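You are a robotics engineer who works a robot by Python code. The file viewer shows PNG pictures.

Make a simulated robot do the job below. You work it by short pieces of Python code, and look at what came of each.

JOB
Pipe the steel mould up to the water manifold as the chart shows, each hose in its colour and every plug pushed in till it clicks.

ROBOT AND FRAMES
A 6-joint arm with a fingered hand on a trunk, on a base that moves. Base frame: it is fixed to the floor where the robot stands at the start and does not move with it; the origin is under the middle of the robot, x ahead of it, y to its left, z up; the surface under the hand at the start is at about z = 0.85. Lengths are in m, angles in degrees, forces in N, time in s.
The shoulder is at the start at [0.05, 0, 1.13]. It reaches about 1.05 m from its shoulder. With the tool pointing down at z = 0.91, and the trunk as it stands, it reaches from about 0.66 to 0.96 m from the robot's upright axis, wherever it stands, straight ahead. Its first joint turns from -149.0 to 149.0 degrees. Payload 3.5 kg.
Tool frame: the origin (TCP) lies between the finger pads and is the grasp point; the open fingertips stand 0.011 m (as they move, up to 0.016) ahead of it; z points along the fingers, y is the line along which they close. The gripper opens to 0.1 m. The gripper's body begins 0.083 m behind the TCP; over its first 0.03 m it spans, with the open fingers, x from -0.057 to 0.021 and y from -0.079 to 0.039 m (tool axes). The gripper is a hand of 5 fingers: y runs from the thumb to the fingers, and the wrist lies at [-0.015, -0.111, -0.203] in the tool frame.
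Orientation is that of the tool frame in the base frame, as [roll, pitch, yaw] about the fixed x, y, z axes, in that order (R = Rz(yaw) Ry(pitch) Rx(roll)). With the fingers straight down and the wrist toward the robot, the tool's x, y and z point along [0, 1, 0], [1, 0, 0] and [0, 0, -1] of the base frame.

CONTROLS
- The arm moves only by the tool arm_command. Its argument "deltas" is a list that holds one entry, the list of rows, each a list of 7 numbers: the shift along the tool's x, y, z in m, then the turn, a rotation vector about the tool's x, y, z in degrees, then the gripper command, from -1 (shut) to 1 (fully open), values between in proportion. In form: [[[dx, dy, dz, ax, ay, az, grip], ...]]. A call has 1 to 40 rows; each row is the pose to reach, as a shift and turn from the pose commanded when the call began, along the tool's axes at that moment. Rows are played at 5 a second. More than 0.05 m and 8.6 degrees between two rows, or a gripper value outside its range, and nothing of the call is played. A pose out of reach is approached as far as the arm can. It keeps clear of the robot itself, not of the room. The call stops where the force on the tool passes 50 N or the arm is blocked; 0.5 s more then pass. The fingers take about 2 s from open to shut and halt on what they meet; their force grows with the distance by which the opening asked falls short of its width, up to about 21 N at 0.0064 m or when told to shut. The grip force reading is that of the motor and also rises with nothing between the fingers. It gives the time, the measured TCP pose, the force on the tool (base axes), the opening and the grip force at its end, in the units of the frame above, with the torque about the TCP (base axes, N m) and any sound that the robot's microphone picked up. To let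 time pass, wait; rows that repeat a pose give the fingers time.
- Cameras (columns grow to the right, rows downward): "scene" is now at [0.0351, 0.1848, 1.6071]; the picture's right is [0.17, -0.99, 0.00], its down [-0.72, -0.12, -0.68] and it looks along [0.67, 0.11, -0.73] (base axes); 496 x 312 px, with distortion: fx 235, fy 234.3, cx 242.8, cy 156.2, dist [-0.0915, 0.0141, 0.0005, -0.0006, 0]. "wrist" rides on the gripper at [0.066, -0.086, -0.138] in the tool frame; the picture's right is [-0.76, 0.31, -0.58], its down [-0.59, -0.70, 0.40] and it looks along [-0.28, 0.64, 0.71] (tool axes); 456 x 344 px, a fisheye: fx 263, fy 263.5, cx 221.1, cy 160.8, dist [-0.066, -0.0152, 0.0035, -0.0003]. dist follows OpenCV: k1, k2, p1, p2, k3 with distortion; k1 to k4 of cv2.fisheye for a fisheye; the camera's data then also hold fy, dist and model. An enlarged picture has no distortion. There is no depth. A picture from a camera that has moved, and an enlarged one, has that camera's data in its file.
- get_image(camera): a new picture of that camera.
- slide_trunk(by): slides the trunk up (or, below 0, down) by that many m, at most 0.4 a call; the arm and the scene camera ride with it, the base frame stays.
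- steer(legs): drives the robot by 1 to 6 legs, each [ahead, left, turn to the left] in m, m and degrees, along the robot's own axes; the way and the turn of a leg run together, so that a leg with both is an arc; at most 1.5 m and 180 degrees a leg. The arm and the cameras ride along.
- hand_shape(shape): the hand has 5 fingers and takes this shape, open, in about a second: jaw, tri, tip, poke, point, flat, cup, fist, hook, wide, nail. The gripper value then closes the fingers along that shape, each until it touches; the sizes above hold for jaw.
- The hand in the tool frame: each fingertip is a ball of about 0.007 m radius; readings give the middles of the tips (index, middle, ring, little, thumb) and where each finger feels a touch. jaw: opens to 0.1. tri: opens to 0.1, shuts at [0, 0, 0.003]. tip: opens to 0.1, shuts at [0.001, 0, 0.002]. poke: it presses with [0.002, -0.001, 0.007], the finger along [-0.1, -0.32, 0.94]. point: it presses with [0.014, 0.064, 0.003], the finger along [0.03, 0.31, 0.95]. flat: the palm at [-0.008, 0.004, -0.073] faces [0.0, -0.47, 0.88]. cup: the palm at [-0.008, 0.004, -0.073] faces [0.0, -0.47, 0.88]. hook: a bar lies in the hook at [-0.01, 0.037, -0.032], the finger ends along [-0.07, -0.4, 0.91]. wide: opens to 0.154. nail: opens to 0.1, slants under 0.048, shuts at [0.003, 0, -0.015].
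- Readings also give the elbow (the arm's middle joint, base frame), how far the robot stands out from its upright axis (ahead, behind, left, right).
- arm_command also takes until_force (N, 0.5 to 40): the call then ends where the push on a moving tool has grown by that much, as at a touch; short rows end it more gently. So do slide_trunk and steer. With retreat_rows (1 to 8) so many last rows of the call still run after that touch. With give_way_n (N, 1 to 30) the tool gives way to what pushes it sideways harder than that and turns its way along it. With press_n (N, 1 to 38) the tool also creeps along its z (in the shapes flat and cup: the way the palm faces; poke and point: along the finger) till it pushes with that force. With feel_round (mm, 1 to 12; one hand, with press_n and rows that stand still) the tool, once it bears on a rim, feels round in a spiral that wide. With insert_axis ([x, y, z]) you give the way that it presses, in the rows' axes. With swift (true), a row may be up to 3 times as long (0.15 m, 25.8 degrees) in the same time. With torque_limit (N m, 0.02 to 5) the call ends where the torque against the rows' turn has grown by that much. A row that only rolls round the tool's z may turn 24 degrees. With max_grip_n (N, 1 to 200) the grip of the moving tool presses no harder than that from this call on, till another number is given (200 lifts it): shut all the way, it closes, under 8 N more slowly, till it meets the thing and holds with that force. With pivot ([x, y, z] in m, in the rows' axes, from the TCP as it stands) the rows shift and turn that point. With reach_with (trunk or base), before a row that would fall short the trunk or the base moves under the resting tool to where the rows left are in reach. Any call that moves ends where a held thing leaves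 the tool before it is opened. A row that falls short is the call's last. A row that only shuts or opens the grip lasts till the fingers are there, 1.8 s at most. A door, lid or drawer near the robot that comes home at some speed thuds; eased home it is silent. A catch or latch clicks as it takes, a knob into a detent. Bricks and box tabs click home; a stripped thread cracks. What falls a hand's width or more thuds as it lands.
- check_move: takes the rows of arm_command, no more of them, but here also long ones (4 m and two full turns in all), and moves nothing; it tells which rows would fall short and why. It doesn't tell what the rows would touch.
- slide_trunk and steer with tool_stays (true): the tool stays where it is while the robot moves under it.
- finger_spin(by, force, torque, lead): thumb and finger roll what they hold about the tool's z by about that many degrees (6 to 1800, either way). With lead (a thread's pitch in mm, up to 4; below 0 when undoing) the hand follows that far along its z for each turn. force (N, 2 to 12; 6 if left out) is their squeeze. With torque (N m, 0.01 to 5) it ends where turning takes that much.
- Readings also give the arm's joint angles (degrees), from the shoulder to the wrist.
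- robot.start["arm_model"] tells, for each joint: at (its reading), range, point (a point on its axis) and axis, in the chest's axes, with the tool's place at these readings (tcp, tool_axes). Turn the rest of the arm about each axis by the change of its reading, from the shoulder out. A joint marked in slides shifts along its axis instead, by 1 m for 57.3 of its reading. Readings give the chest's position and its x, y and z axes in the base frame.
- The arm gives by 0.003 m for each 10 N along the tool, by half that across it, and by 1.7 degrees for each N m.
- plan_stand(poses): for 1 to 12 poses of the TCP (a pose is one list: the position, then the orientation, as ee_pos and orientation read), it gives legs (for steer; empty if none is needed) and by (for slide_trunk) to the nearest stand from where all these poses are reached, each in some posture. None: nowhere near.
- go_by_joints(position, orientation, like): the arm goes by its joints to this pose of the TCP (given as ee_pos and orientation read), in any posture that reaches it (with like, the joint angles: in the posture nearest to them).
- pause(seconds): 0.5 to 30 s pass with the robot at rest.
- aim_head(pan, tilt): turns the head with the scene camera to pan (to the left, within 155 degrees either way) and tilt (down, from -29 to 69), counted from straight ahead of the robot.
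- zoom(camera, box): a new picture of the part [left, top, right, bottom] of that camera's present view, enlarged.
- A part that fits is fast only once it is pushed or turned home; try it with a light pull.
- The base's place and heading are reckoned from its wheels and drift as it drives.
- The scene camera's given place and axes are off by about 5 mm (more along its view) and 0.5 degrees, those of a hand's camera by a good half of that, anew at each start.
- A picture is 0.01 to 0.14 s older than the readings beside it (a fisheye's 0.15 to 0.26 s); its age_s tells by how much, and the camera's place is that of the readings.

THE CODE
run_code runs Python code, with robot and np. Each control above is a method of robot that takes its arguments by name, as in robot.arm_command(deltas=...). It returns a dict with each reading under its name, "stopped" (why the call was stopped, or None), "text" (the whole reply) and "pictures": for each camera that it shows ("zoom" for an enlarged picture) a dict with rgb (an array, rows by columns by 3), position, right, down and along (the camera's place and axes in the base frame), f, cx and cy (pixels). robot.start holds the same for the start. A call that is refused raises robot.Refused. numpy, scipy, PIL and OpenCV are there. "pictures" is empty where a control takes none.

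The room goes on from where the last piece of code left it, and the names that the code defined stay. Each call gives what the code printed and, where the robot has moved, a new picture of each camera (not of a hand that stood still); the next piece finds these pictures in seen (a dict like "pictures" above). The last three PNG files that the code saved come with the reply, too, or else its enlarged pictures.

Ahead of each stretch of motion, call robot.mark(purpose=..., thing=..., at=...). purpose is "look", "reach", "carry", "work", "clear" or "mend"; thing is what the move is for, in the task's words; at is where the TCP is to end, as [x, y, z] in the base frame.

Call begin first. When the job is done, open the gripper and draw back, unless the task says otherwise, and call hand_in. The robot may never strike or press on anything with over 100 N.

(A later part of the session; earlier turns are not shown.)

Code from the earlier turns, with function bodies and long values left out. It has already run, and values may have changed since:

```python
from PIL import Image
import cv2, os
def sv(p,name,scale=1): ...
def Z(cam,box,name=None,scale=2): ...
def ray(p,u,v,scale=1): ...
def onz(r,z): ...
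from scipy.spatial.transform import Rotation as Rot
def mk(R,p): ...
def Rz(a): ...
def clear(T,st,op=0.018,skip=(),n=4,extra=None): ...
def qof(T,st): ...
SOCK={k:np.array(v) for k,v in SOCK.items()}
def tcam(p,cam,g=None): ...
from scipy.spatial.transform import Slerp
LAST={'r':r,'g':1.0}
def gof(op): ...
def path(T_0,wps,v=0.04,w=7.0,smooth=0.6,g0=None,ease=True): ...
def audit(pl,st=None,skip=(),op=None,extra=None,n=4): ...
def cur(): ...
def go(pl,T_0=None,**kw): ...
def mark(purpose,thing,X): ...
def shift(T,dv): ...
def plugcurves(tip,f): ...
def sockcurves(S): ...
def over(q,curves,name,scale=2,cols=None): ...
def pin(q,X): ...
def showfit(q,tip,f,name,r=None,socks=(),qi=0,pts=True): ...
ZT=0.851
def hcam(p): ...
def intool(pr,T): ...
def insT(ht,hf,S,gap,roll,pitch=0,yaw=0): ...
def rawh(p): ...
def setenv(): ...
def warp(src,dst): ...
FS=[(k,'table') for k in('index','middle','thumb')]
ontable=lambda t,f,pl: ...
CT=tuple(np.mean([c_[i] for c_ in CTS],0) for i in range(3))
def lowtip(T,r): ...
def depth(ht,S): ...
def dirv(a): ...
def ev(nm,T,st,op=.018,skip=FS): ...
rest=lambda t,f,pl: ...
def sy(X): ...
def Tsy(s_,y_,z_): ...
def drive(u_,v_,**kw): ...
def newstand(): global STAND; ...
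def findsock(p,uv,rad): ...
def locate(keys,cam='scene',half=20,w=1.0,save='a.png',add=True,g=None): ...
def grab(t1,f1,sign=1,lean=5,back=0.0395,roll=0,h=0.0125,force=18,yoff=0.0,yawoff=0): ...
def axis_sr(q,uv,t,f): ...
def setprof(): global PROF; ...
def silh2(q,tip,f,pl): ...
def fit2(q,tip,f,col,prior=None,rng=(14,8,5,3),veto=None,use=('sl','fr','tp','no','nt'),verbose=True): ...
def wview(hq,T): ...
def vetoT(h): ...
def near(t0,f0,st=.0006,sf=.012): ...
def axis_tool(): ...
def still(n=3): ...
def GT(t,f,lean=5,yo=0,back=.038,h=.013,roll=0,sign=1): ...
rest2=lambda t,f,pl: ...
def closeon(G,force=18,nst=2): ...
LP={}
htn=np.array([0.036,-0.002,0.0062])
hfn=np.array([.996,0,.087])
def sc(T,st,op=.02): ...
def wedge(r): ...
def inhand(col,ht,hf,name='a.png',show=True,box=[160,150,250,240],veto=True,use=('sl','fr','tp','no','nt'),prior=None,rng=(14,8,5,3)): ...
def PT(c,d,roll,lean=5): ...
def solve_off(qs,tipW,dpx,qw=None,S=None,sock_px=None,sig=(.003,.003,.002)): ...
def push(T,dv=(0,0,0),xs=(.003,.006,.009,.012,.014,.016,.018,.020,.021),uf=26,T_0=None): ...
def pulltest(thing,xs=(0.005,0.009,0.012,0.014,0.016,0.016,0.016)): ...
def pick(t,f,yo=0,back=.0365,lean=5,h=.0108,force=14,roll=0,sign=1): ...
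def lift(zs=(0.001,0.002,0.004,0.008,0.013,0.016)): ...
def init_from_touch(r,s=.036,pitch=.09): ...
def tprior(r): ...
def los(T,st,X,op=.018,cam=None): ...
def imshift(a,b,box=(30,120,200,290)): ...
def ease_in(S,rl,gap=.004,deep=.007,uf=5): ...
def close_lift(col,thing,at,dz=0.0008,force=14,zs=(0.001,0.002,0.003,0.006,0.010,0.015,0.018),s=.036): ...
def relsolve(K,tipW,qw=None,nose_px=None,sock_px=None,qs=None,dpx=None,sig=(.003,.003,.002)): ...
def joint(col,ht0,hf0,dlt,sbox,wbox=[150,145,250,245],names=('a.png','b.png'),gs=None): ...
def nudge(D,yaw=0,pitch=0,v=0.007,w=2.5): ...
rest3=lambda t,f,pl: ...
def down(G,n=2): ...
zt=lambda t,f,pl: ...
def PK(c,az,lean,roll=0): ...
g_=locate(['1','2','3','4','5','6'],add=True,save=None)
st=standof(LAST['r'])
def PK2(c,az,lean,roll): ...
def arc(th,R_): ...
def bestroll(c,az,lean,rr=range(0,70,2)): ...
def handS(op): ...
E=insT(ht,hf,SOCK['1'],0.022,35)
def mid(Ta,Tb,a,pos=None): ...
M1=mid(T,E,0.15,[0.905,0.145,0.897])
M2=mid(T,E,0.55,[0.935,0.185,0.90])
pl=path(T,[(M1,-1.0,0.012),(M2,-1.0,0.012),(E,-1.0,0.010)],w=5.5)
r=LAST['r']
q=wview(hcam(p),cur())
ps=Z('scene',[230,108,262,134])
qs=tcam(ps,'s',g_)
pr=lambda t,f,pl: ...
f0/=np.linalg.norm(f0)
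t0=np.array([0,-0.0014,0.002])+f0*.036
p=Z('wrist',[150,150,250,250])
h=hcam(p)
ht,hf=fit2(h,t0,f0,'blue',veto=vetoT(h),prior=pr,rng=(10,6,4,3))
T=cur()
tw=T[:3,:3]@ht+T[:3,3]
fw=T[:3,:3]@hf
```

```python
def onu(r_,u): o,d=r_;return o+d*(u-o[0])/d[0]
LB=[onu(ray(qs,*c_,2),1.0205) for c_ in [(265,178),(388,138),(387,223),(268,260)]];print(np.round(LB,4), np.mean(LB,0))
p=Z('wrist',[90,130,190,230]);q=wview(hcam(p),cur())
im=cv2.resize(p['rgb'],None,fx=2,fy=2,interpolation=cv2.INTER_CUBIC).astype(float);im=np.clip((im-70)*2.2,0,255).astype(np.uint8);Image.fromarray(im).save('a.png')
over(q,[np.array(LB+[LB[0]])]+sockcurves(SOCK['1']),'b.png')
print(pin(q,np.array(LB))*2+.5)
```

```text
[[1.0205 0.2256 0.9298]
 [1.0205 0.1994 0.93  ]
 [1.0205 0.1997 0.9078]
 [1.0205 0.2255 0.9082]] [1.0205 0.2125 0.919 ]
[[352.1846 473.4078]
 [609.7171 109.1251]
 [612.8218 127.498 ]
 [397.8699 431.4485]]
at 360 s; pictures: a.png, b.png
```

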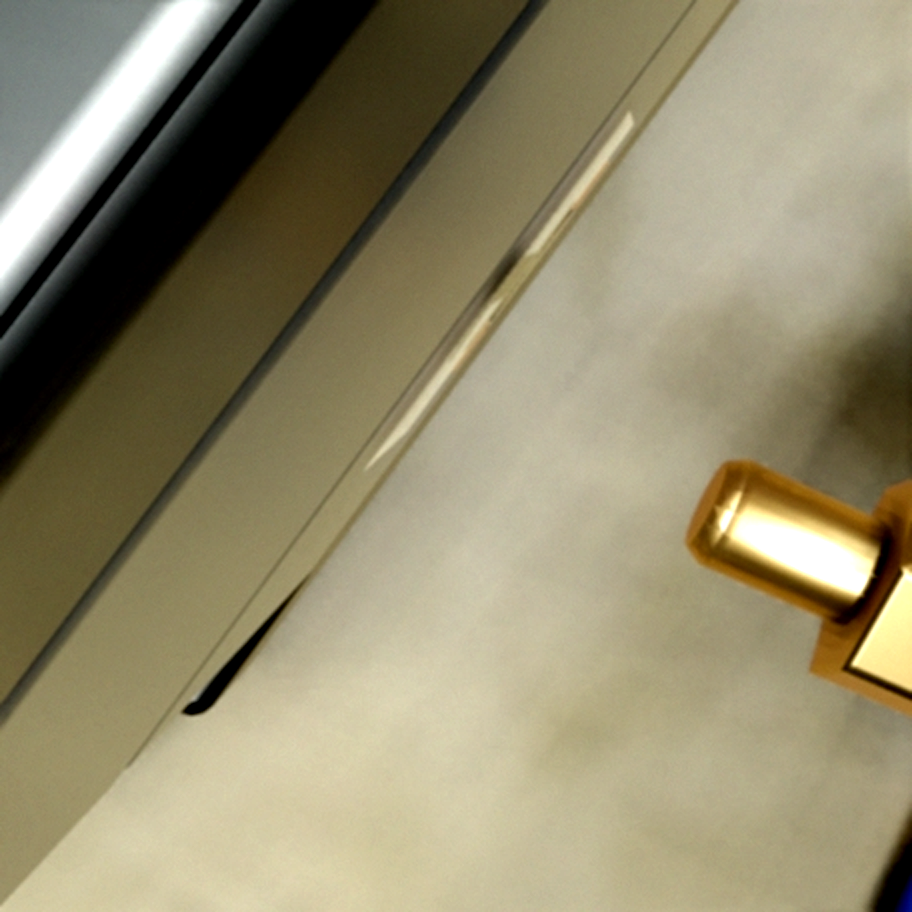

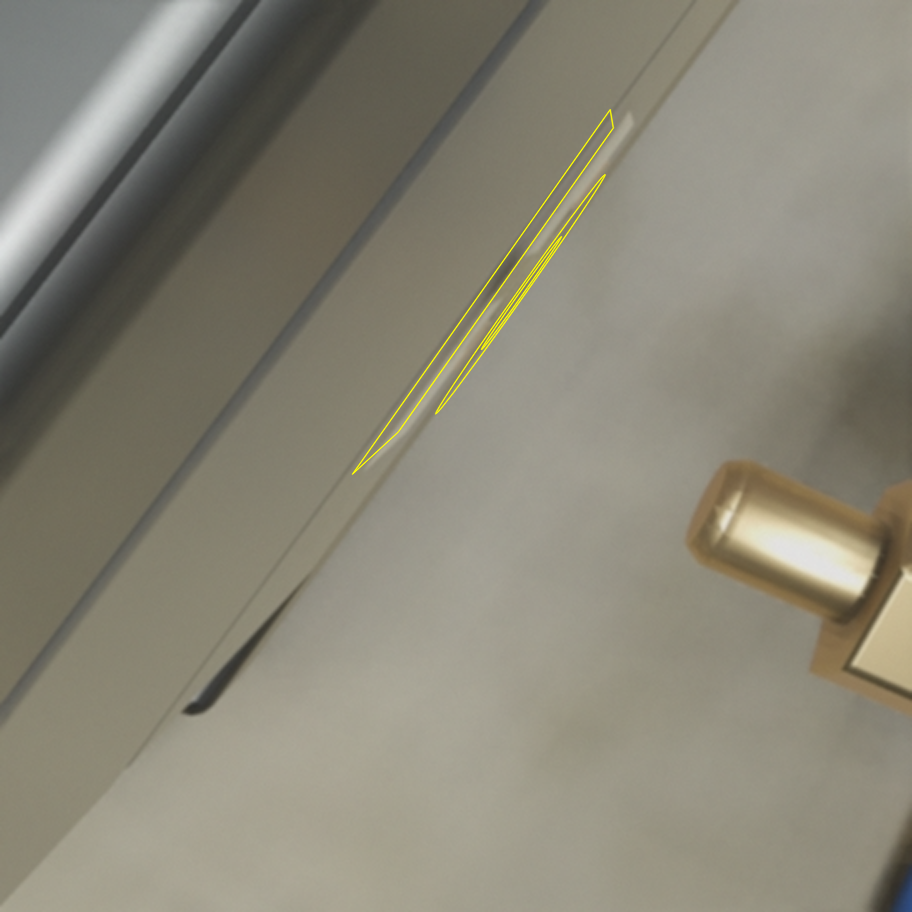

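```python
a_=onz(ray(q,366,468,2),0.93);b_=onz(ray(q,631,112,2),0.93);print(a_,b_,(a_+b_)/2)
for c_ in [(452,385),(604,178),(528,280)]: print(onz(ray(q,*c_,2),0.8953))
dlt=np.array([1.0205,0.2132,0.93])-(a_+b_)/2;print(dlt)
def joint2(col,ht,hf,dlt,sbox,name='b.png',sp=.012,use=('sl','tp','fr'),veto=None):
    ps=Z('scene',sbox);T=cur();qs=tcam(ps,'s',g_)
    tw=T[:3,:3]@ht+T[:3,3]+dlt;fw=T[:3,:3]@hf;cw=T[:3,:3]@hcam(p)['position']+T[:3,3]+dlt;ry=(tw-fw*.035-cw);ry/=np.linalg.norm(ry)
    a=np.cross(ry,fw);a/=np.linalg.norm(a)
    pr=lambda t,f,pl:[((t-f*.035)-(tw-fw*.035))@a/.0004,((t-f*.035)-(tw-fw*.035))@np.cross(a,ry)/.0002,(f-fw)@a/.004,(f-fw)@ry/sp]
    t2,f2=fit2(qs,tw+ry*.002,fw,col,prior=pr,use=use,rng=(12,8,5,3),veto=veto);showfit(qs,t2,f2,name)
    print('wrist',tw,fw,'joint',t2,f2);return t2,f2,qs
t2,f2,qs=joint2('blue',ht,hf,dlt,[236,116,256,134])
```

```text
[1.02   0.2249 0.93  ] [1.0194 0.1988 0.93  ] [1.0197 0.2118 0.93  ]
[1.0197 0.2225 0.8953]
[1.0193 0.2031 0.8953]
[1.0195 0.2127 0.8953]
[0.0008 0.0014 0.    ]
edges 28 rms 0.34 prior [ 1.6 -0.3 -0.2  0.4] tip [0.999  0.2204 0.8957] dir [0.9862 0.1295 0.1027] ctr [0.9615 0.2155 0.8918]
wrist [0.9997 0.2208 0.8982] [0.986  0.128  0.1072] joint [0.999  0.2204 0.8957] [0.9862 0.1295 0.1027]
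at 360 s; pictures: b.png
```

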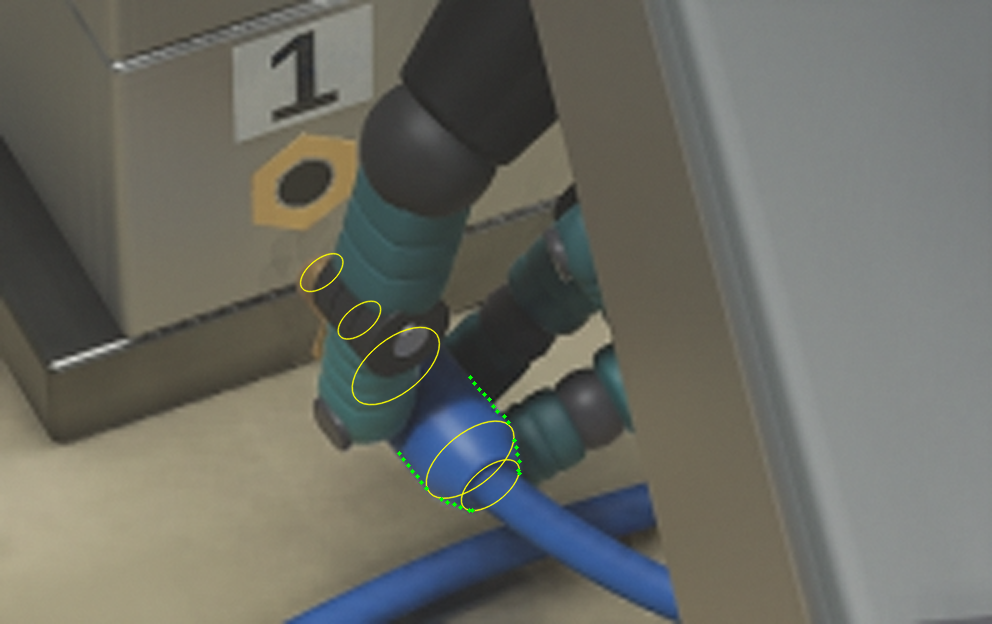

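```python
def nudT(D,yaw=0,pitch=0,T=None):
    T=cur() if T is None else T;tp=T[:3,:3]@ht+T[:3,3];Rr=Rz(yaw)@Rot.from_euler('y',-pitch,degrees=True).as_matrix()@T[:3,:3]
    return mk(Rr,tp+np.array(D)-Rr@ht)
D=SOCK['1']-t2-[0.007,0,0];print(D)
for pt in (-4,-5.5):
    G=nudT(D,-7.5,pt);print(G[:3,:3]@hf, G[:3,:3]@CT[0]+G[:3,3])
    for dx in (0,0.024): print(clear(shift(G,[dx,0,0]),st,n=5),qof(shift(G,[dx,0,0]),st).round(0))
```

```text
[ 0.0134 -0.0066 -0.0004]
[ 0.9993 -0.0025  0.0382] [1.0392 0.1911 1.0595]
[(0.0234, 'cam', 'mould'), (0.0266, 'cam', 'ring'), (0.0268, 'index', 'table'), (0.0269, 'middle', 'table'), (0.0276, 'thumb', 'mould')] [ 14.  83.   0.  13.  -2. -83.  83.]
[(0.0036, 'thumb', 'mould'), (0.0038, 'palm', 'mould'), (0.0054, 'fore', 'mould'), (0.0076, 'index', 'mould'), (0.019, 'cam', 'mould')] [ 13.  83.   0.  15.  -2. -83.  84.]
[ 0.9999 -0.0025  0.0122] [1.0434 0.1906 1.0586]
[(0.0224, 'cam', 'mould'), (0.0241, 'cam', 'ring'), (0.0247, 'palm', 'mould'), (0.0247, 'thumb', 'mould'), (0.0261, 'fore', 'mould')] [ 14.  83.   0.  14.  -3. -85.  83.]
[(0.0007, 'palm', 'mould'), (0.0007, 'thumb', 'mould'), (0.0021, 'fore', 'mould'), (0.0078, 'index', 'mould'), (0.0172, 'cam', 'mould')] [ 13.  83.   0.  15.  -3. -85.  84.]
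at 360 s; pictures: none, as the robot has not moved
```

```python
mark('carry','blue hose plug for port 1',nudT(D,-7,-3.5)[:3,3])
r=nudge(D,-7,-3.5)
T=cur();t2e=t2+D;f2e=Rz(-7)@Rot.from_euler('y',3.5,degrees=True).as_matrix()@f2;print('expected',t2e,f2e,'kin',T[:3,:3]@ht+T[:3,3])
ps=Z('scene',[236,112,256,130]);qs=tcam(ps,'s',g_);over(qs,plugcurves(t2e,f2e)+sockcurves(SOCK['1']),'a.png');sv(ps,'b.png',2)
```

```text
tcp [0.9746 0.2099 0.8958] F [-0.7  0.  -0.2] {'stopped': None, 'clock': 361.8, 'torque': [0.0, 0.01, 0.11], 'opening': 0.0106, 'gripper_force': 17.6, 'touch': [[0.0082, 0.0061, 0.0027], [-0.0082, 0.0091, 0.0027], None, None, [-0.0004, -0.0107, 0.0033]], "joints allow a turn about the tool's z of": [50.0, -180.0]} q [14.0, 82.9, 0.0, 13.4, -1.9, -82.6, 82.2] chestz 1.2139
  tips [[0.0093, 0.0102, 0.003], [-0.0079, 0.0124, 0.0023], [0.0006, -0.0159, 0.0016]]
  touch-tip mm [[-1.1, -4.1, -0.3], [-0.3, -3.3, 0.4], [-1.0, 5.2, 1.7]]
expected [1.0124 0.2138 0.8953] [0.9991 0.0078 0.0423] kin [1.0119 0.2123 0.897 ]
at 362 s; pictures: scene, wrist, a.png, b.png
```

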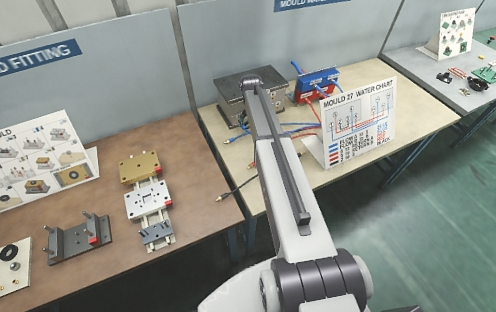

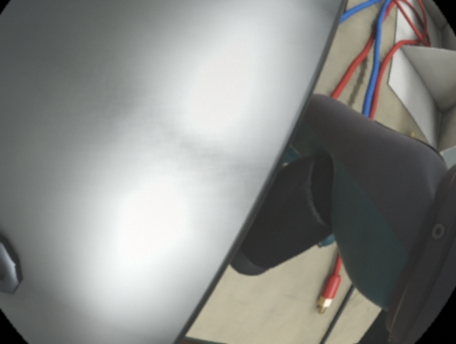

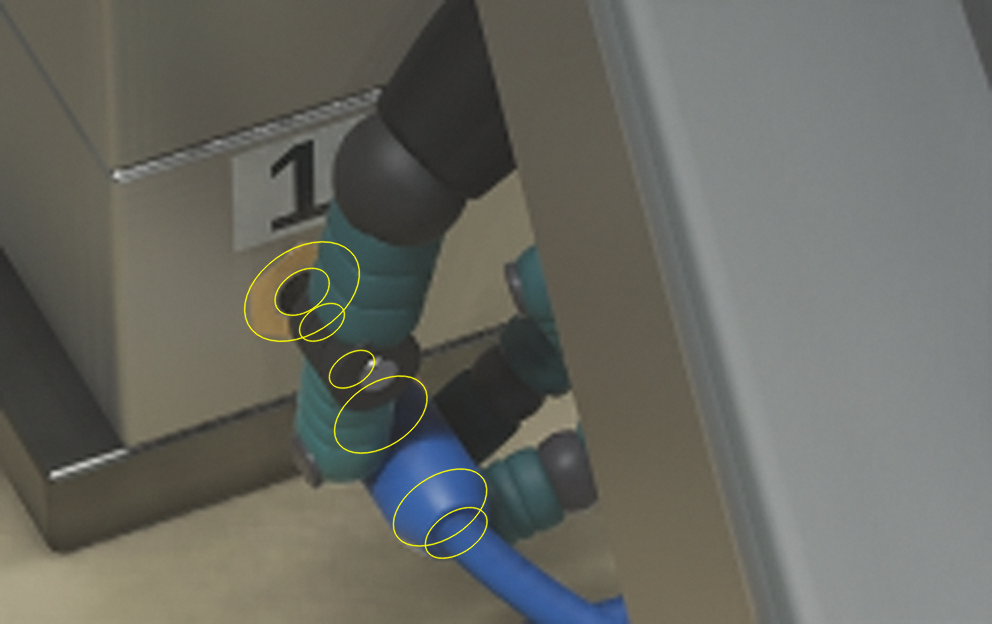

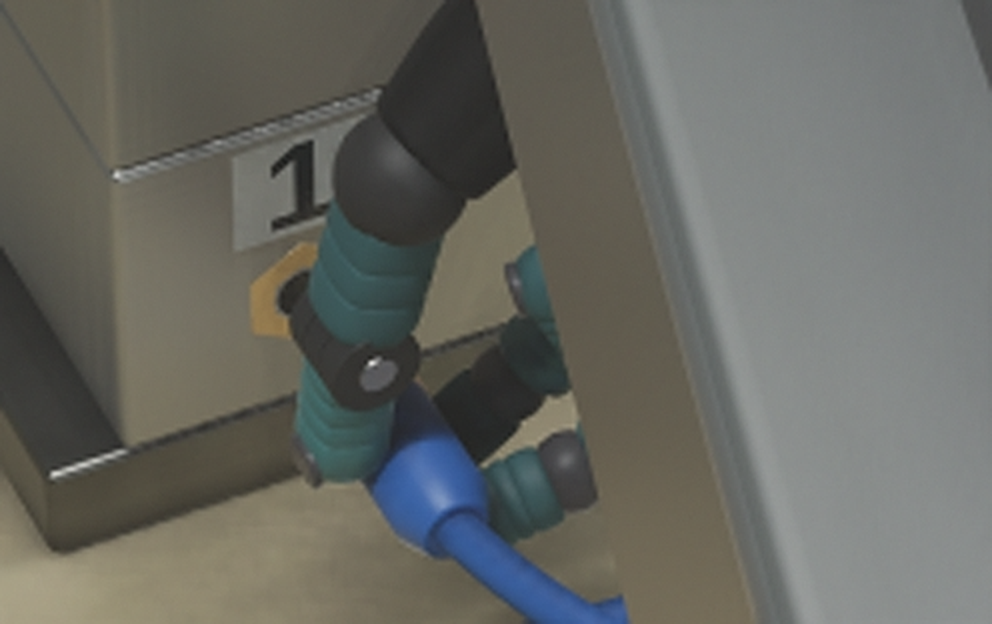

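```python
pr=lambda t,f,pl:list((f-f2e)/.004)+[(t[0]-t2e[0])/.0004]
t3,f3=fit2(qs,t2e,f2e,'blue',prior=pr,use=('sl','tp'),rng=(8,5,3));print(t3-t2e)
mark('work','push blue plug into port 1',cur()[:3,3]+[0.02,0,0])
def easein(dv=(0,0,0),xs=None,uf=4.5):
    T=cur();xs=np.arange(0.002,0.0156,0.0015) if xs is None else xs
    pl=[(shift(T,np.array([x,0,0])+np.array(dv)*min(1,(i+1)/2)),-1.0) for i,x in enumerate(xs)]
    r=go(pl,T_0=T,until_force=uf);wedge(r);print('moved',cur()[:3,3]-T[:3,3]);return r
Tpre=cur()
r=easein()
ps=Z('scene',[236,112,256,130],'b.png')
```

```text
edges 30 rms 0.56 prior [ 0.   0.3 -0.1 -0. ] tip [1.0124 0.2136 0.8953] dir [0.9991 0.0089 0.042 ] ctr [0.9745 0.2132 0.8937]
[-0.     -0.0002  0.    ]
tcp [0.9864 0.2104 0.8972] F [-1.8 -0.9 -0.7] {'stopped': "stopped in row 10: the force on the tool changed by as much as was asked; the commanded pose now lies on the row's line, as far along as the tool got", 'clock': 364.5, 'torque': [0.0, -0.06, 0.1], 'opening': 0.0107, 'gripper_force': 18.3, 'touch': [[0.0083, 0.0058, 0.0029], [-0.0081, 0.0083, 0.0029], None, None, [0.0012, -0.01, 0.0031]], "joints allow a turn about the tool's z of": [40.0, -170.0], 'stopped in row 10': "the force on the tool changed by as much as was asked; the commanded pose now lies on the row's line, as far along as the tool got"} q [13.7, 83.0, 0.0, 14.0, -1.9, -82.7, 82.4] chestz 1.2139
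  tips [[0.0082, 0.0108, 0.0032], [-0.0079, 0.0124, 0.0023], [0.0001, -0.0153, 0.0037]]
  touch-tip mm [[0.1, -5.0, -0.3], [-0.2, -4.1, 0.6], [1.1, 5.3, -0.6]]
moved [0.0118 0.0005 0.0014]
at 364 s; pictures: scene, wrist, b.png
```

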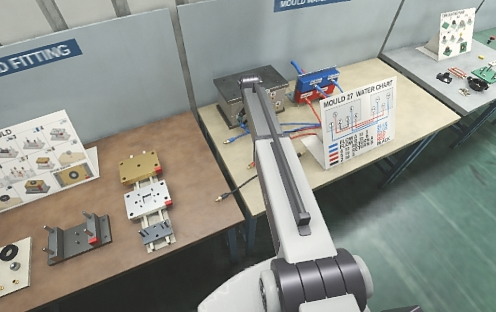

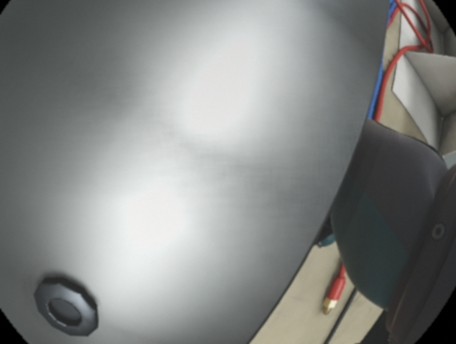

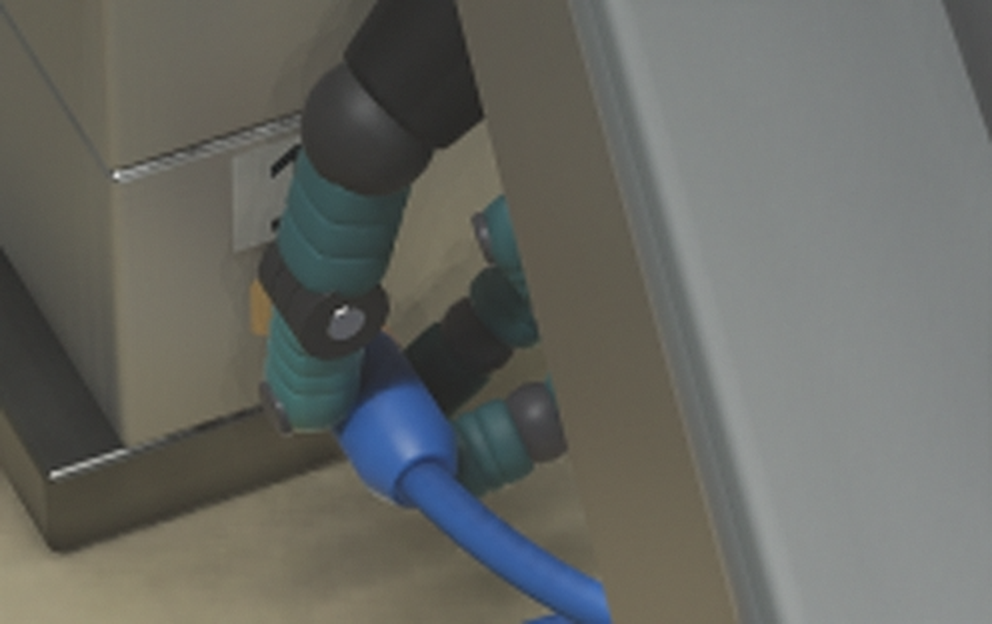

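```python
r=push(cur())
ps=Z('scene',[236,112,256,130],'b.png')
```

```text
tcp [1.0036 0.2086 0.8975] F [-17.   -0.7   1.6] {'stopped': None, 'clock': 366.7, 'torque': [0.01, -0.09, -0.06], 'opening': 0.0106, 'gripper_force': 20.9, 'touch': [[0.0078, 0.0069, 0.0033], [-0.0092, 0.0101, 0.0035], None, None, [-0.0047, -0.0093, 0.0018]], "joints allow a turn about the tool's z of": [30.0, -160.0], 'heard': 'snap'} q [13.4, 83.1, 0.0, 15.0, -1.9, -82.9, 83.2] chestz 1.2132
  tips [[0.0082, 0.0108, 0.0032], [-0.0074, 0.0138, 0.0033], [-0.0059, -0.0145, 0.0023]]
  touch-tip mm [[-0.4, -3.9, 0.1], [-1.8, -3.7, 0.2], [1.2, 5.2, -0.5]]
HEARD snap
at 367 s; pictures: scene, wrist, b.png
```

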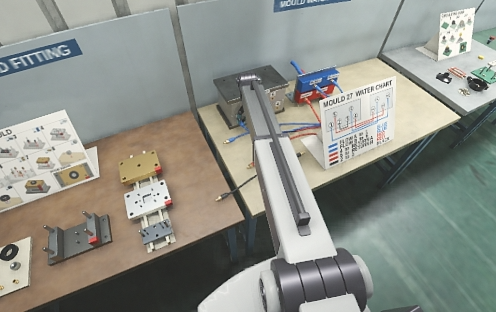

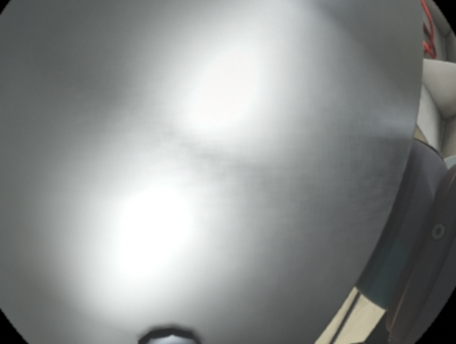

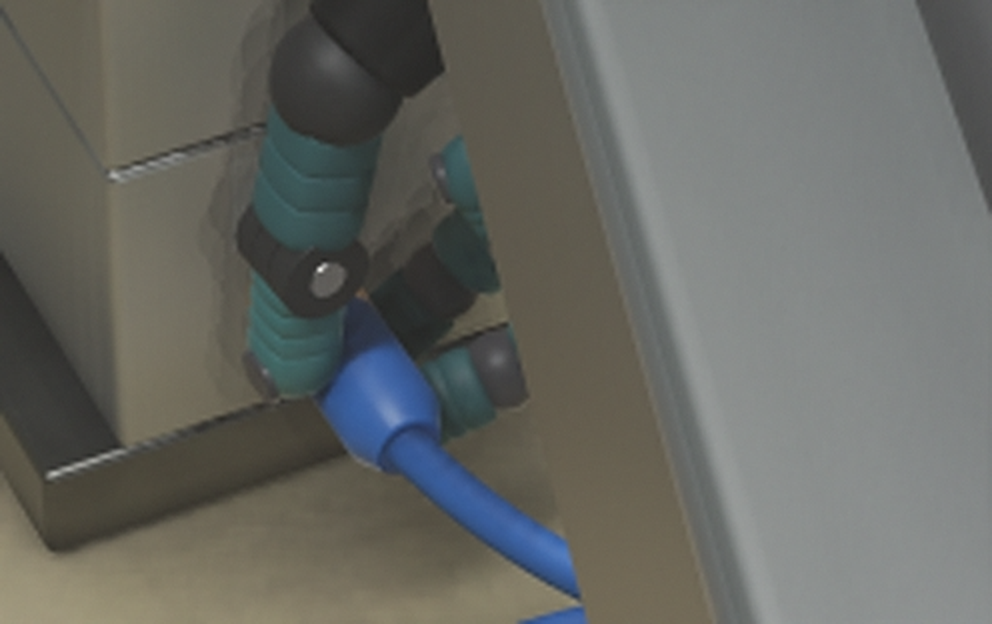

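```python
r=pulltest('blue plug in port 1',xs=(0.005,0.009,0.012,0.014,0.015,0.015,0.015))
ps=Z('scene',[236,112,256,130],'b.png')
ps=Z('scene',[220,110,340,200],'a.png')
```

```text
tcp [0.9958 0.2105 0.8966] F [ 9.2 -1.   0.5] {'stopped': None, 'clock': 368.2, 'mean force': [9.39, -0.21, 1.33], 'torque': [0.03, -0.1, 0.07], 'opening': 0.0106, 'gripper_force': 20.8, 'touch': [[0.0086, 0.0073, 0.0027], [-0.0073, 0.0099, 0.0041], None, None, [-0.0003, -0.0088, 0.0026]], "joints allow a turn about the tool's z of": [40.0, -170.0]} q [13.5, 83.2, 0.0, 14.5, -1.8, -82.4, 82.7] chestz 1.2147
  tips [[0.0091, 0.0123, 0.0035], [-0.0077, 0.0147, 0.0045], [-0.0004, -0.0134, 0.0027]]
PULL [ 9.4 -0.7  1.3]
at 368 s; pictures: scene, wrist, b.png, a.png
```

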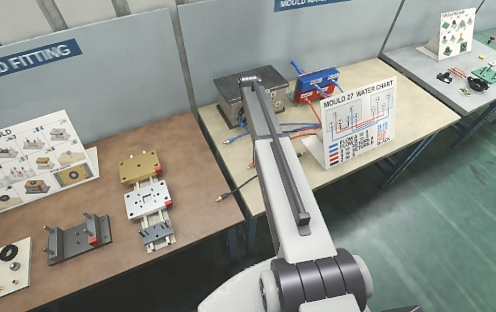

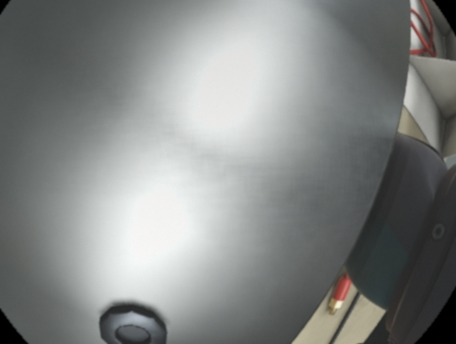

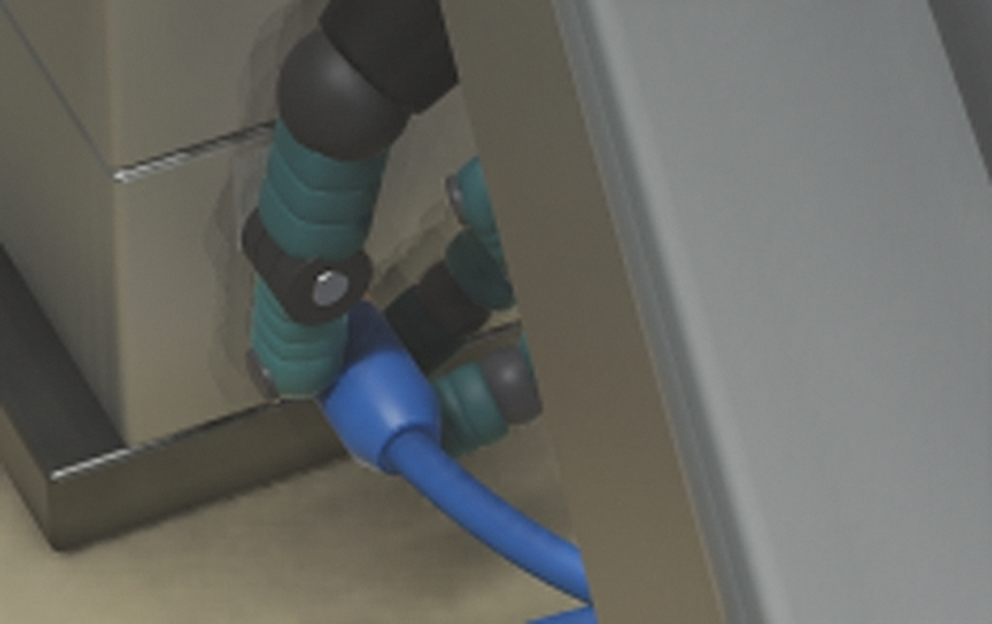

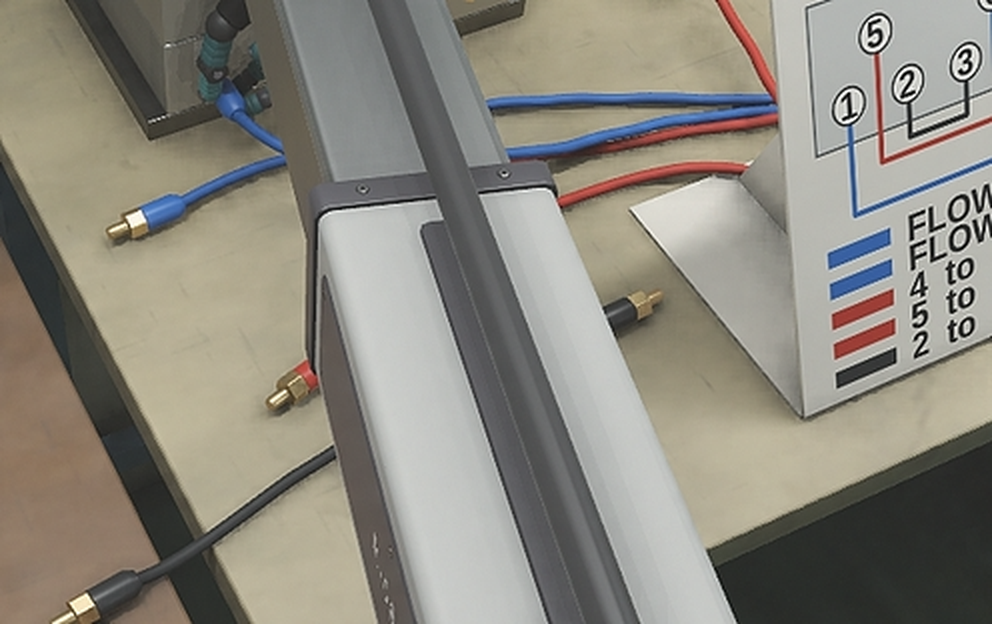

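```python
t,f=LP['R1l']
for yo in (0,-10,-15,-20,-25):
  for lean in (5,2):
    G=GT(t,f,lean=lean,yo=yo,back=.035,h=.0095);ev(f'yo{yo} lean{lean}',G,st,op=.03)
for roll in (20,25,30,35,40):
    for gap in (0.02,-0.017):
        T=insT(htn,hfn,SOCK['4'],gap,roll);q_=qof(T,st);print(roll,gap,q_.round(0),clear(T,st,n=4))
    T=insT(htn,hfn,SOCK['4'],0.02,roll);print('   los nose',los(T,st,SOCK['4']-[0.02,0,0]),'sleeve',los(T,st,SOCK['4']-[0.065,0,-0.005]), 'sock',los(T,st,SOCK['4']))
```

```text
yo0 lean5 [ 33.  76.   9.  34. -56. -57.] m 38.1 [(-0.0186, 'wrist', 'chart'), (0.0269, 'boom', 'chart')]
    yo0 lean2 [ 33.  76.   9.  33. -53. -57.] m 38.1 [(-0.0104, 'wrist', 'chart'), (0.0317, 'fore', 'chart')]
    yo-10 lean5 [ 32.  76.   8.  30. -49. -46.] m 37.8 [(-0.0038, 'wrist', 'chart'), (0.0334, 'fore', 'chart')]
    yo-10 lean2 [ 31.  76.   8.  28. -47. -45.] m 37.8 [(0.0063, 'wrist', 'chart'), (0.0355, 'ring', 'table')]
    yo-15 lean5 [ 32.  76.   8.  27. -47. -39.] m 37.6 [(0.0053, 'wrist', 'chart'), (0.0339, 'ring', 'table')]
    yo-15 lean2 [ 31.  76.   8.  24. -45. -38.] m 37.6 [(0.0156, 'wrist', 'chart'), (0.0355, 'ring', 'table')]
    yo-20 lean5 [ 31.  75.   8.  24. -44. -32.] m 37.5 [(0.0149, 'wrist', 'chart'), (0.0339, 'ring', 'table')]
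    yo-20 lean2 [ 30.  76.   7.  20. -43. -31.] m 37.4 [(0.0252, 'wrist', 'chart'), (0.0355, 'ring', 'table')]
    yo-25 lean5 [ 30.  75.   7.  20. -42. -25.] m 37.0 [(0.0248, 'wrist', 'chart'), (0.0339, 'ring', 'table')]
    yo-25 lean2 [ 29.  75.   7.  16. -41. -23.] m 36.1 [(0.0351, 'wrist', 'chart'), (0.0355, 'ring', 'table')]
20 0.02 [ 26.  83.   0.  16. -14. -71.  66.] [(0.0254, 'cam', 'mould'), (0.0299, 'middle', 'table'), (0.0314, 'index', 'table'), (0.037, 'cam', 'ring')]
20 -0.017 [ 24.  83.   0.  17. -14. -72.  67.] [(0.0041, 'index', 'mould'), (0.0088, 'palm', 'mould'), (0.0092, 'thumb', 'mould'), (0.0112, 'fore', 'mould')]
   los nose [(-0.001, 'boom'), (0.0, 'thumb'), (0.024, 'index')] sleeve [(-0.002, 'boom'), (0.006, 'thumb'), (0.012, 'middle')] sock [(0.005, 'boom'), (0.008, 'thumb'), (0.037, 'fore')]
25 0.02 [ 27.  83.   0.  16.  -9. -74.  64.] [(0.0276, 'cam', 'mould'), (0.0285, 'middle', 'table'), (0.0299, 'index', 'table'), (0.0413, 'index', 'mould')]
25 -0.017 [ 26.  84.   0.  18.  -9. -74.  65.] [(0.0043, 'index', 'mould'), (0.009, 'palm', 'mould'), (0.0092, 'thumb', 'mould'), (0.0112, 'fore', 'mould')]
   los nose [(0.002, 'thumb'), (0.012, 'boom'), (0.024, 'index')] sleeve [(-0.002, 'boom'), (0.006, 'thumb'), (0.013, 'middle')] sock [(0.012, 'thumb'), (0.019, 'boom'), (0.039, 'index')]
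30 0.02 [ 28.  83.   0.  17.  -4. -76.  62.] [(0.0272, 'middle', 'table'), (0.0284, 'cam', 'mould'), (0.0285, 'index', 'table'), (0.0413, 'index', 'mould')]
30 -0.017 [ 27.  84.   0.  18.  -4. -77.  63.] [(0.0043, 'index', 'mould'), (0.0092, 'thumb', 'mould'), (0.0101, 'palm', 'mould'), (0.0112, 'fore', 'mould')]
   los nose [(0.005, 'thumb'), (0.024, 'index'), (0.025, 'boom')] sleeve [(0.006, 'thumb'), (0.008, 'boom'), (0.013, 'middle')] sock [(0.017, 'thumb'), (0.032, 'boom'), (0.04, 'index')]
35 0.02 [ 30.  83.   0.  17.   0. -79.  60.] [(0.0259, 'middle', 'table'), (0.0271, 'index', 'table'), (0.0279, 'cam', 'mould'), (0.0299, 'boom', 'chart')]
35 -0.017 [ 28.  84.   0.  19.   0. -79.  61.] [(0.0043, 'index', 'mould'), (0.0092, 'thumb', 'mould'), (0.0101, 'palm', 'mould'), (0.0112, 'fore', 'mould')]
   los nose [(0.007, 'thumb'), (0.024, 'index'), (0.037, 'boom')] sleeve [(0.005, 'thumb'), (0.013, 'middle'), (0.02, 'boom')] sock [(0.019, 'thumb'), (0.04, 'index'), (0.045, 'boom')]
40 0.02 [ 31.  83.   0.  18.   5. -82.  58.] [(0.0165, 'boom', 'chart'), (0.0247, 'middle', 'table'), (0.0259, 'index', 'table'), (0.026, 'cam', 'mould')]
40 -0.017 [ 29.  83.   0.  20.   5. -82.  60.] [(0.0043, 'index', 'mould'), (0.0092, 'thumb', 'mould'), (0.0101, 'palm', 'mould'), (0.0112, 'fore', 'mould')]
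   los nose [(0.008, 'thumb'), (0.024, 'index'), (0.039, 'middle')] sleeve [(0.005, 'thumb'), (0.014, 'middle'), (0.02, 'index')] sock [(0.021, 'thumb'), (0.04, 'index'), (0.054, 'middle')]
at 368 s; pictures: none, as the robot has not moved
```

```python
def release(thing,dx=0.004,op=0.03,force=18):
    T=shift(LAST['cmd'],[dx,0,0]);mark('clear',thing,T[:3,3]-T[:3,2]*0.035-[0.012,0,0])
    r=go([(T,-1.0),(T,gof(op)),(T,gof(op))],T_0=LAST['cmd'],max_grip_n=force);return r
r=release('blue plug in port 1')
T=cur();G=GT(t,f,lean=5,yo=-20,back=.035,h=.0095);H=shift(G,[0,0.004,0.042]);g=gof(0.03)
W1=shift(T,-T[:3,2]*0.035-[0.012,0,0]);W2=mid(W1,H,0.45,[0.935,0.15,0.93])
pl=path(T,[(W1,g,0.015),(W2,g,0.03),(H,g,0.025)]);audit(pl,skip=FS,n=6)
```

```text
tcp [0.9955 0.2104 0.8964] F [-0.1 -0.2  0.5] {'stopped': None, 'clock': 370.6, 'mean force': [0.16, -0.08, -0.2], 'torque': [0.02, 0.01, 0.0], 'opening': 0.0298, 'gripper_force': 0.0, "joints allow a turn about the tool's z of": [40.0, -170.0]} q [13.5, 83.1, 0.0, 14.5, -1.9, -82.8, 82.9] chestz 1.2144
  tips [[0.0094, 0.0221, 0.0038], [-0.0096, 0.0221, 0.0045], [0.0003, -0.023, 0.0031]]
18 rows; clear [(0.0091, 0, ('thumb', 'mould')), (0.0094, 0, ('palm', 'mould')), (0.011, 0, ('fore', 'mould')), (0.0132, 0, ('index', 'mould')), (0.0173, 17, ('wrist', 'chart')), (0.0235, 0, ('cam', 'mould'))]
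 qmin [ 14.  79.   0.   7.  -5. -84. -30.] qmax [ 30.  85.   0.  14.  22. -48.  83.] maxstep [ 2.  1.  0.  1.  5.  4. 11.]
at 371 s; pictures: scene, wrist
```

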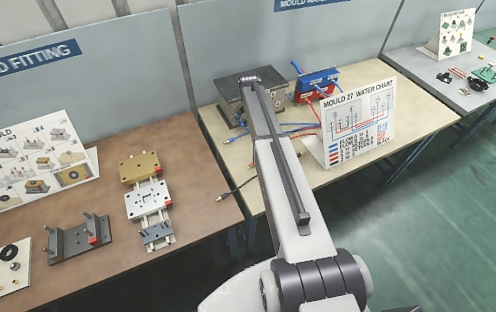

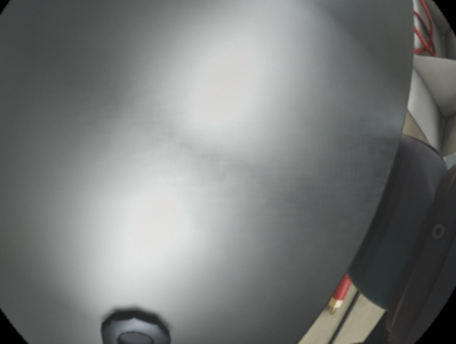

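```python
mark('reach','red hose plug for port 4',G[:3,3])
r=go(pl,until_force=8) if False else go(pl)
p=Z('wrist',[110,100,330,300]);q=wview(hcam(p),cur());sv(p,'a.png',2)
ps=Z('scene',[220,100,340,190],'b.png')
```

```text
tcp [0.8868 0.0754 0.9024] F [ 0.3  1.2 -0.6] {'stopped': None, 'clock': 374.6, 'torque': [0.01, -0.02, -0.05], 'opening': 0.0298, 'gripper_force': 0.1, "joints allow a turn about the tool's z of": [160.0, -130.0]} q [30.5, 79.3, 0.0, 7.0, 22.6, -47.3, -29.9] chestz 1.2144
  tips [[0.0094, 0.0221, 0.0038], [-0.0096, 0.0221, 0.0045], [0.0003, -0.023, 0.0031]]
at 375 s; pictures: scene, wrist, a.png, b.png
```

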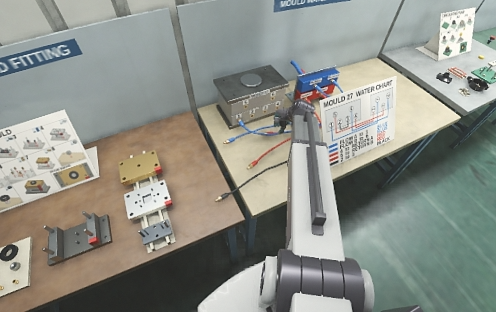

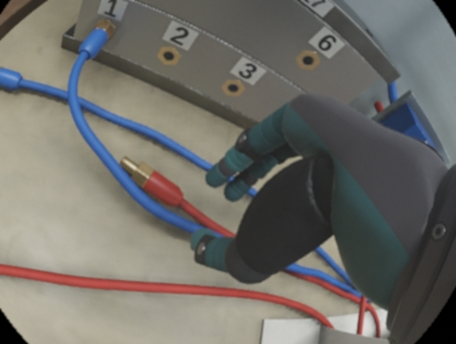

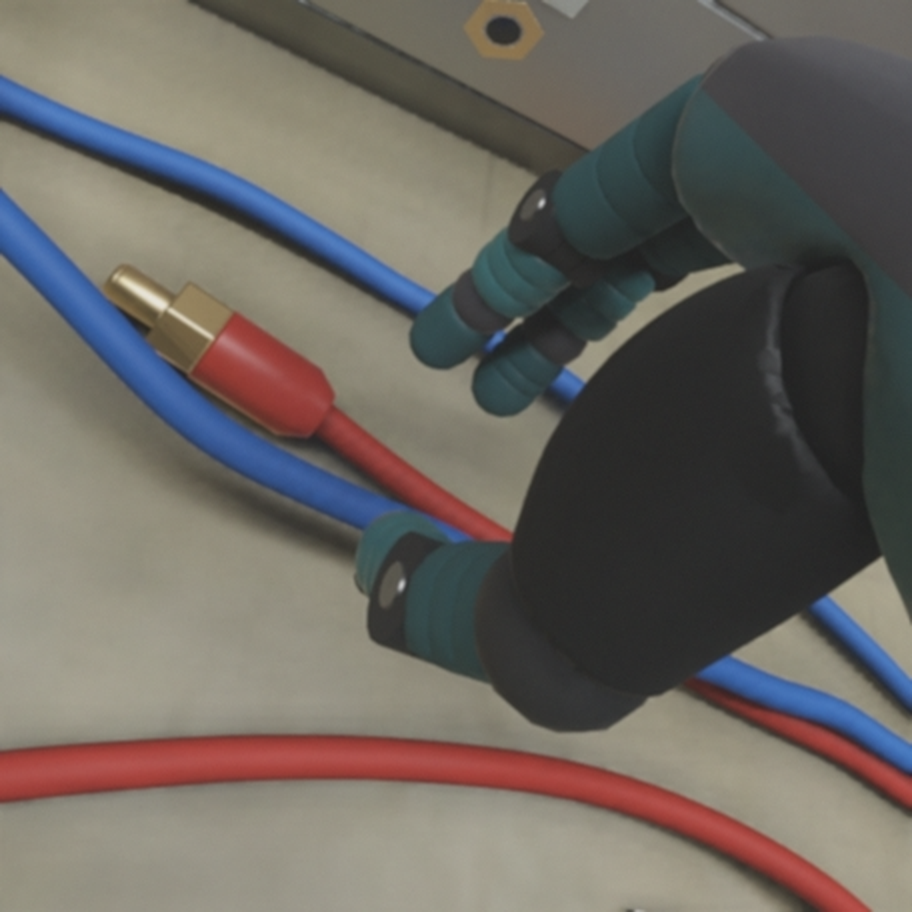

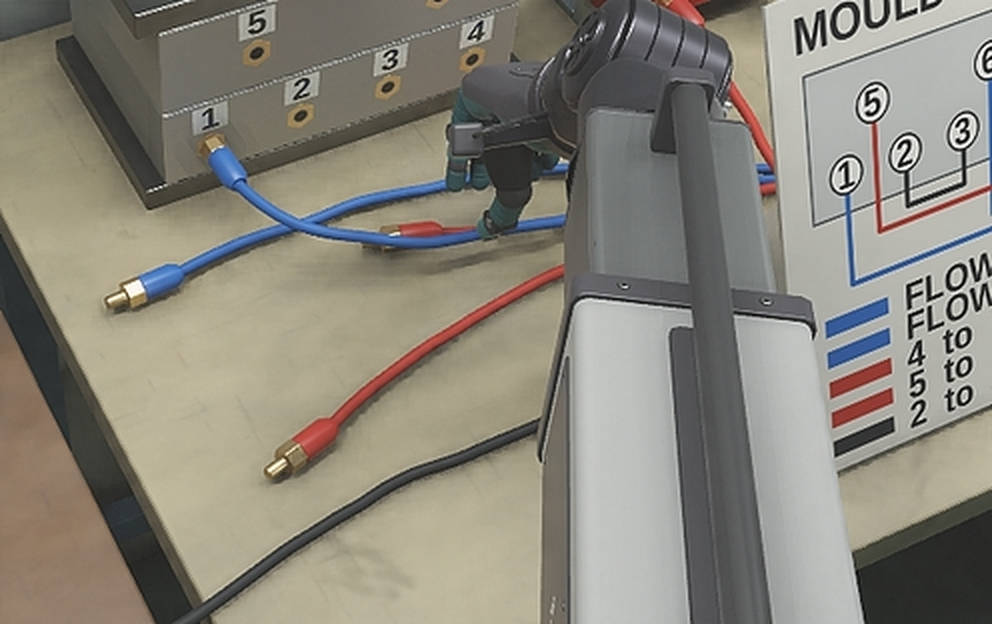

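```python
a_=onz(ray(q,112,277,2),ZT+.009);b_=onz(ray(q,325,420,2),ZT+.009);f0=(a_-b_)/np.linalg.norm(a_-b_);print(a_,b_,f0)
p2=Z('wrist',[105,135,205,235]);q2=wview(hcam(p2),cur())
t_,f_=fit2(q2,a_,f0,'red',prior=rest2,rng=(20,12,6,3));showfit(q2,t_,f_,'a.png')
qs=tcam(ps,'s',g_)
# hose B1 by matching rays of the two views
def tri_curve(qa,pa,qb,pb):
    pb=np.array(pb,float);tt=np.linspace(0,len(pb)-1,300);PB=np.c_[np.interp(tt,np.arange(len(pb)),pb[:,0]),np.interp(tt,np.arange(len(pb)),pb[:,1])];o=[]
    for c_ in pa:
        oo,d=ray(qa,*c_,2);X=np.array([oo+d*(z-oo[2])/d[2] for z in np.linspace(ZT,ZT+.15,600)]);uv=pin(qb,X)*2+.5
        dd=np.linalg.norm(uv[:,None]-PB[None],axis=2);i,j=np.unravel_index(dd.argmin(),dd.shape);o.append(np.r_[X[i],dd[i,j]])
    return np.array(o)
print(tri_curve(q,[(0,218),(60,283),(120,352),(180,410),(240,452),(300,483),(360,508),(440,535)],qs,[(240,185),(270,210),(300,225),(340,235),(380,240),(420,242),(460,237),(500,230),(560,220)]).round(4))
print('B2',[onz(ray(q,*c_,2),ZT+.0035).round(3) for c_ in [(0,95),(120,145),(240,193),(360,268),(420,298),(570,387),(830,612)]])
print('R1',[onz(ray(q,*c_,2),ZT+.0035).round(3) for c_ in [(345,432),(420,490),(500,535),(700,690),(900,795)]])
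print('R2',[onz(ray(q,*c_,2),ZT+.0035).round(3) for c_ in [(0,778),(200,757),(400,758),(600,790),(750,850),(840,905)]])
```

```text
[0.9185 0.1422 0.86  ] [0.9034 0.0874 0.86  ] [0.2658 0.964  0.    ]
edges 95 rms 1.07 prior [0.3 1.6] tip [0.9182 0.1418 0.8603] dir [0.2568 0.9665 0.0012] ctr [0.9084 0.1051 0.8602]
[[0.903  0.1631 0.8928 0.3304]
 [0.8966 0.1501 0.8903 0.0903]
 [0.8876 0.1365 0.8913 0.1109]
 [0.8815 0.1234 0.8901 0.1139]
 [0.8772 0.1113 0.8911 0.133 ]
 [0.8763 0.0982 0.8881 0.2771]
 [0.8769 0.0839 0.8838 0.5036]
 [0.88   0.0612 0.8748 0.0745]]
B2 [array([0.956, 0.18 , 0.854]), array([0.957, 0.153, 0.854]), array([0.958, 0.122, 0.854]), array([0.951, 0.086, 0.854]), array([0.95 , 0.067, 0.854]), array([0.942, 0.016, 0.854]), array([ 0.902, -0.085,  0.854])]
R1 [array([0.905, 0.08 , 0.854]), array([0.897, 0.058, 0.854]), array([0.892, 0.034, 0.854]), array([ 0.869, -0.031,  0.854]), array([ 0.856, -0.105,  0.854])]
R2 [array([0.824, 0.127, 0.854]), array([0.833, 0.094, 0.854]), array([0.84 , 0.053, 0.854]), array([0.842, 0.001, 0.854]), array([ 0.836, -0.045,  0.854]), array([ 0.828, -0.076,  0.854])]
at 375 s; pictures: a.png
```

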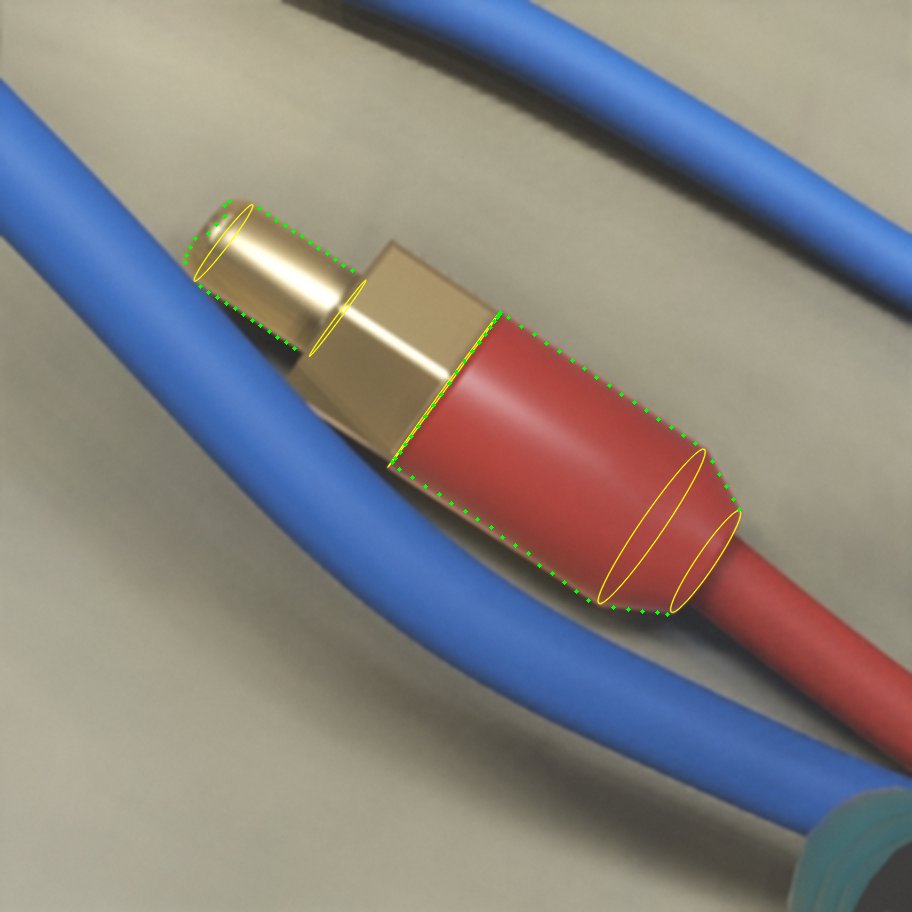

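```python
tR,fR=t_,f_;G=GT(tR,fR,lean=5,back=.0355,h=.0095);T=cur();g=gof(0.03);mark('reach','red hose plug for port 4',G[:3,3])
pl=path(T,[(shift(G,[0.010,-0.002,0.046]),g,0.02),(shift(G,[0.008,-0.002,0.026]),g,0.012),(shift(G,[0,0,0.008]),g,0.010),(G,g,0.006)],smooth=0.3)+[(G,g)]*2;audit(pl,skip=FS)
r=go(pl);wedge(r)
p=Z('wrist',[140,130,270,260]);q=wview(hcam(p),cur())
t_,f_=fit2(q,tR,fR,'red',prior=rest2,rng=(14,8,5,3));showfit(q,t_,f_,'a.png',r)
print(np.linalg.inv(cur())@np.r_[t_,1])
```

```text
12 rows; clear [(0.0202, 0, ('wrist', 'chart')), (0.0339, 9, ('ring', 'table')), (0.0403, 0, ('fore', 'chart')), (0.0451, 9, ('little', 'table'))]
 qmin [ 26.  76.   0.   7.  18. -47. -29.] qmax [ 30.  80.   0.   8.  22. -42. -22.] maxstep [2. 1. 0. 0. 2. 1. 3.]
tcp [0.9096 0.1069 0.8626] F [1.9 1.3 5.2] {'stopped': None, 'clock': 377.4, 'mean force': [2.19, 0.82, 5.66], 'torque': [-0.02, -0.05, -0.08], 'opening': 0.0295, 'gripper_force': 0.2, 'touch': [None, [-0.0126, 0.0232, 0.0112], None, None, None], "joints allow a turn about the tool's z of": [170.0, -130.0]} q [26.4, 75.7, 0.0, 7.6, 19.3, -42.0, -23.5] chestz 1.2144
  tips [[0.0094, 0.0221, 0.0038], [-0.0086, 0.0218, 0.0024], [0.0012, -0.0221, 0.0034]]
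  touch-tip mm [None, [-4.0, 1.4, 8.8], None]
edges 94 rms 1.07 prior [0.9 0.9] tip [0.92   0.1427 0.8601] dir [ 0.2776  0.9606 -0.0121] ctr [0.9095 0.1062 0.8606]
[0.0369 0.0007 0.0059 1.    ]
at 377 s; pictures: scene, wrist, a.png
```

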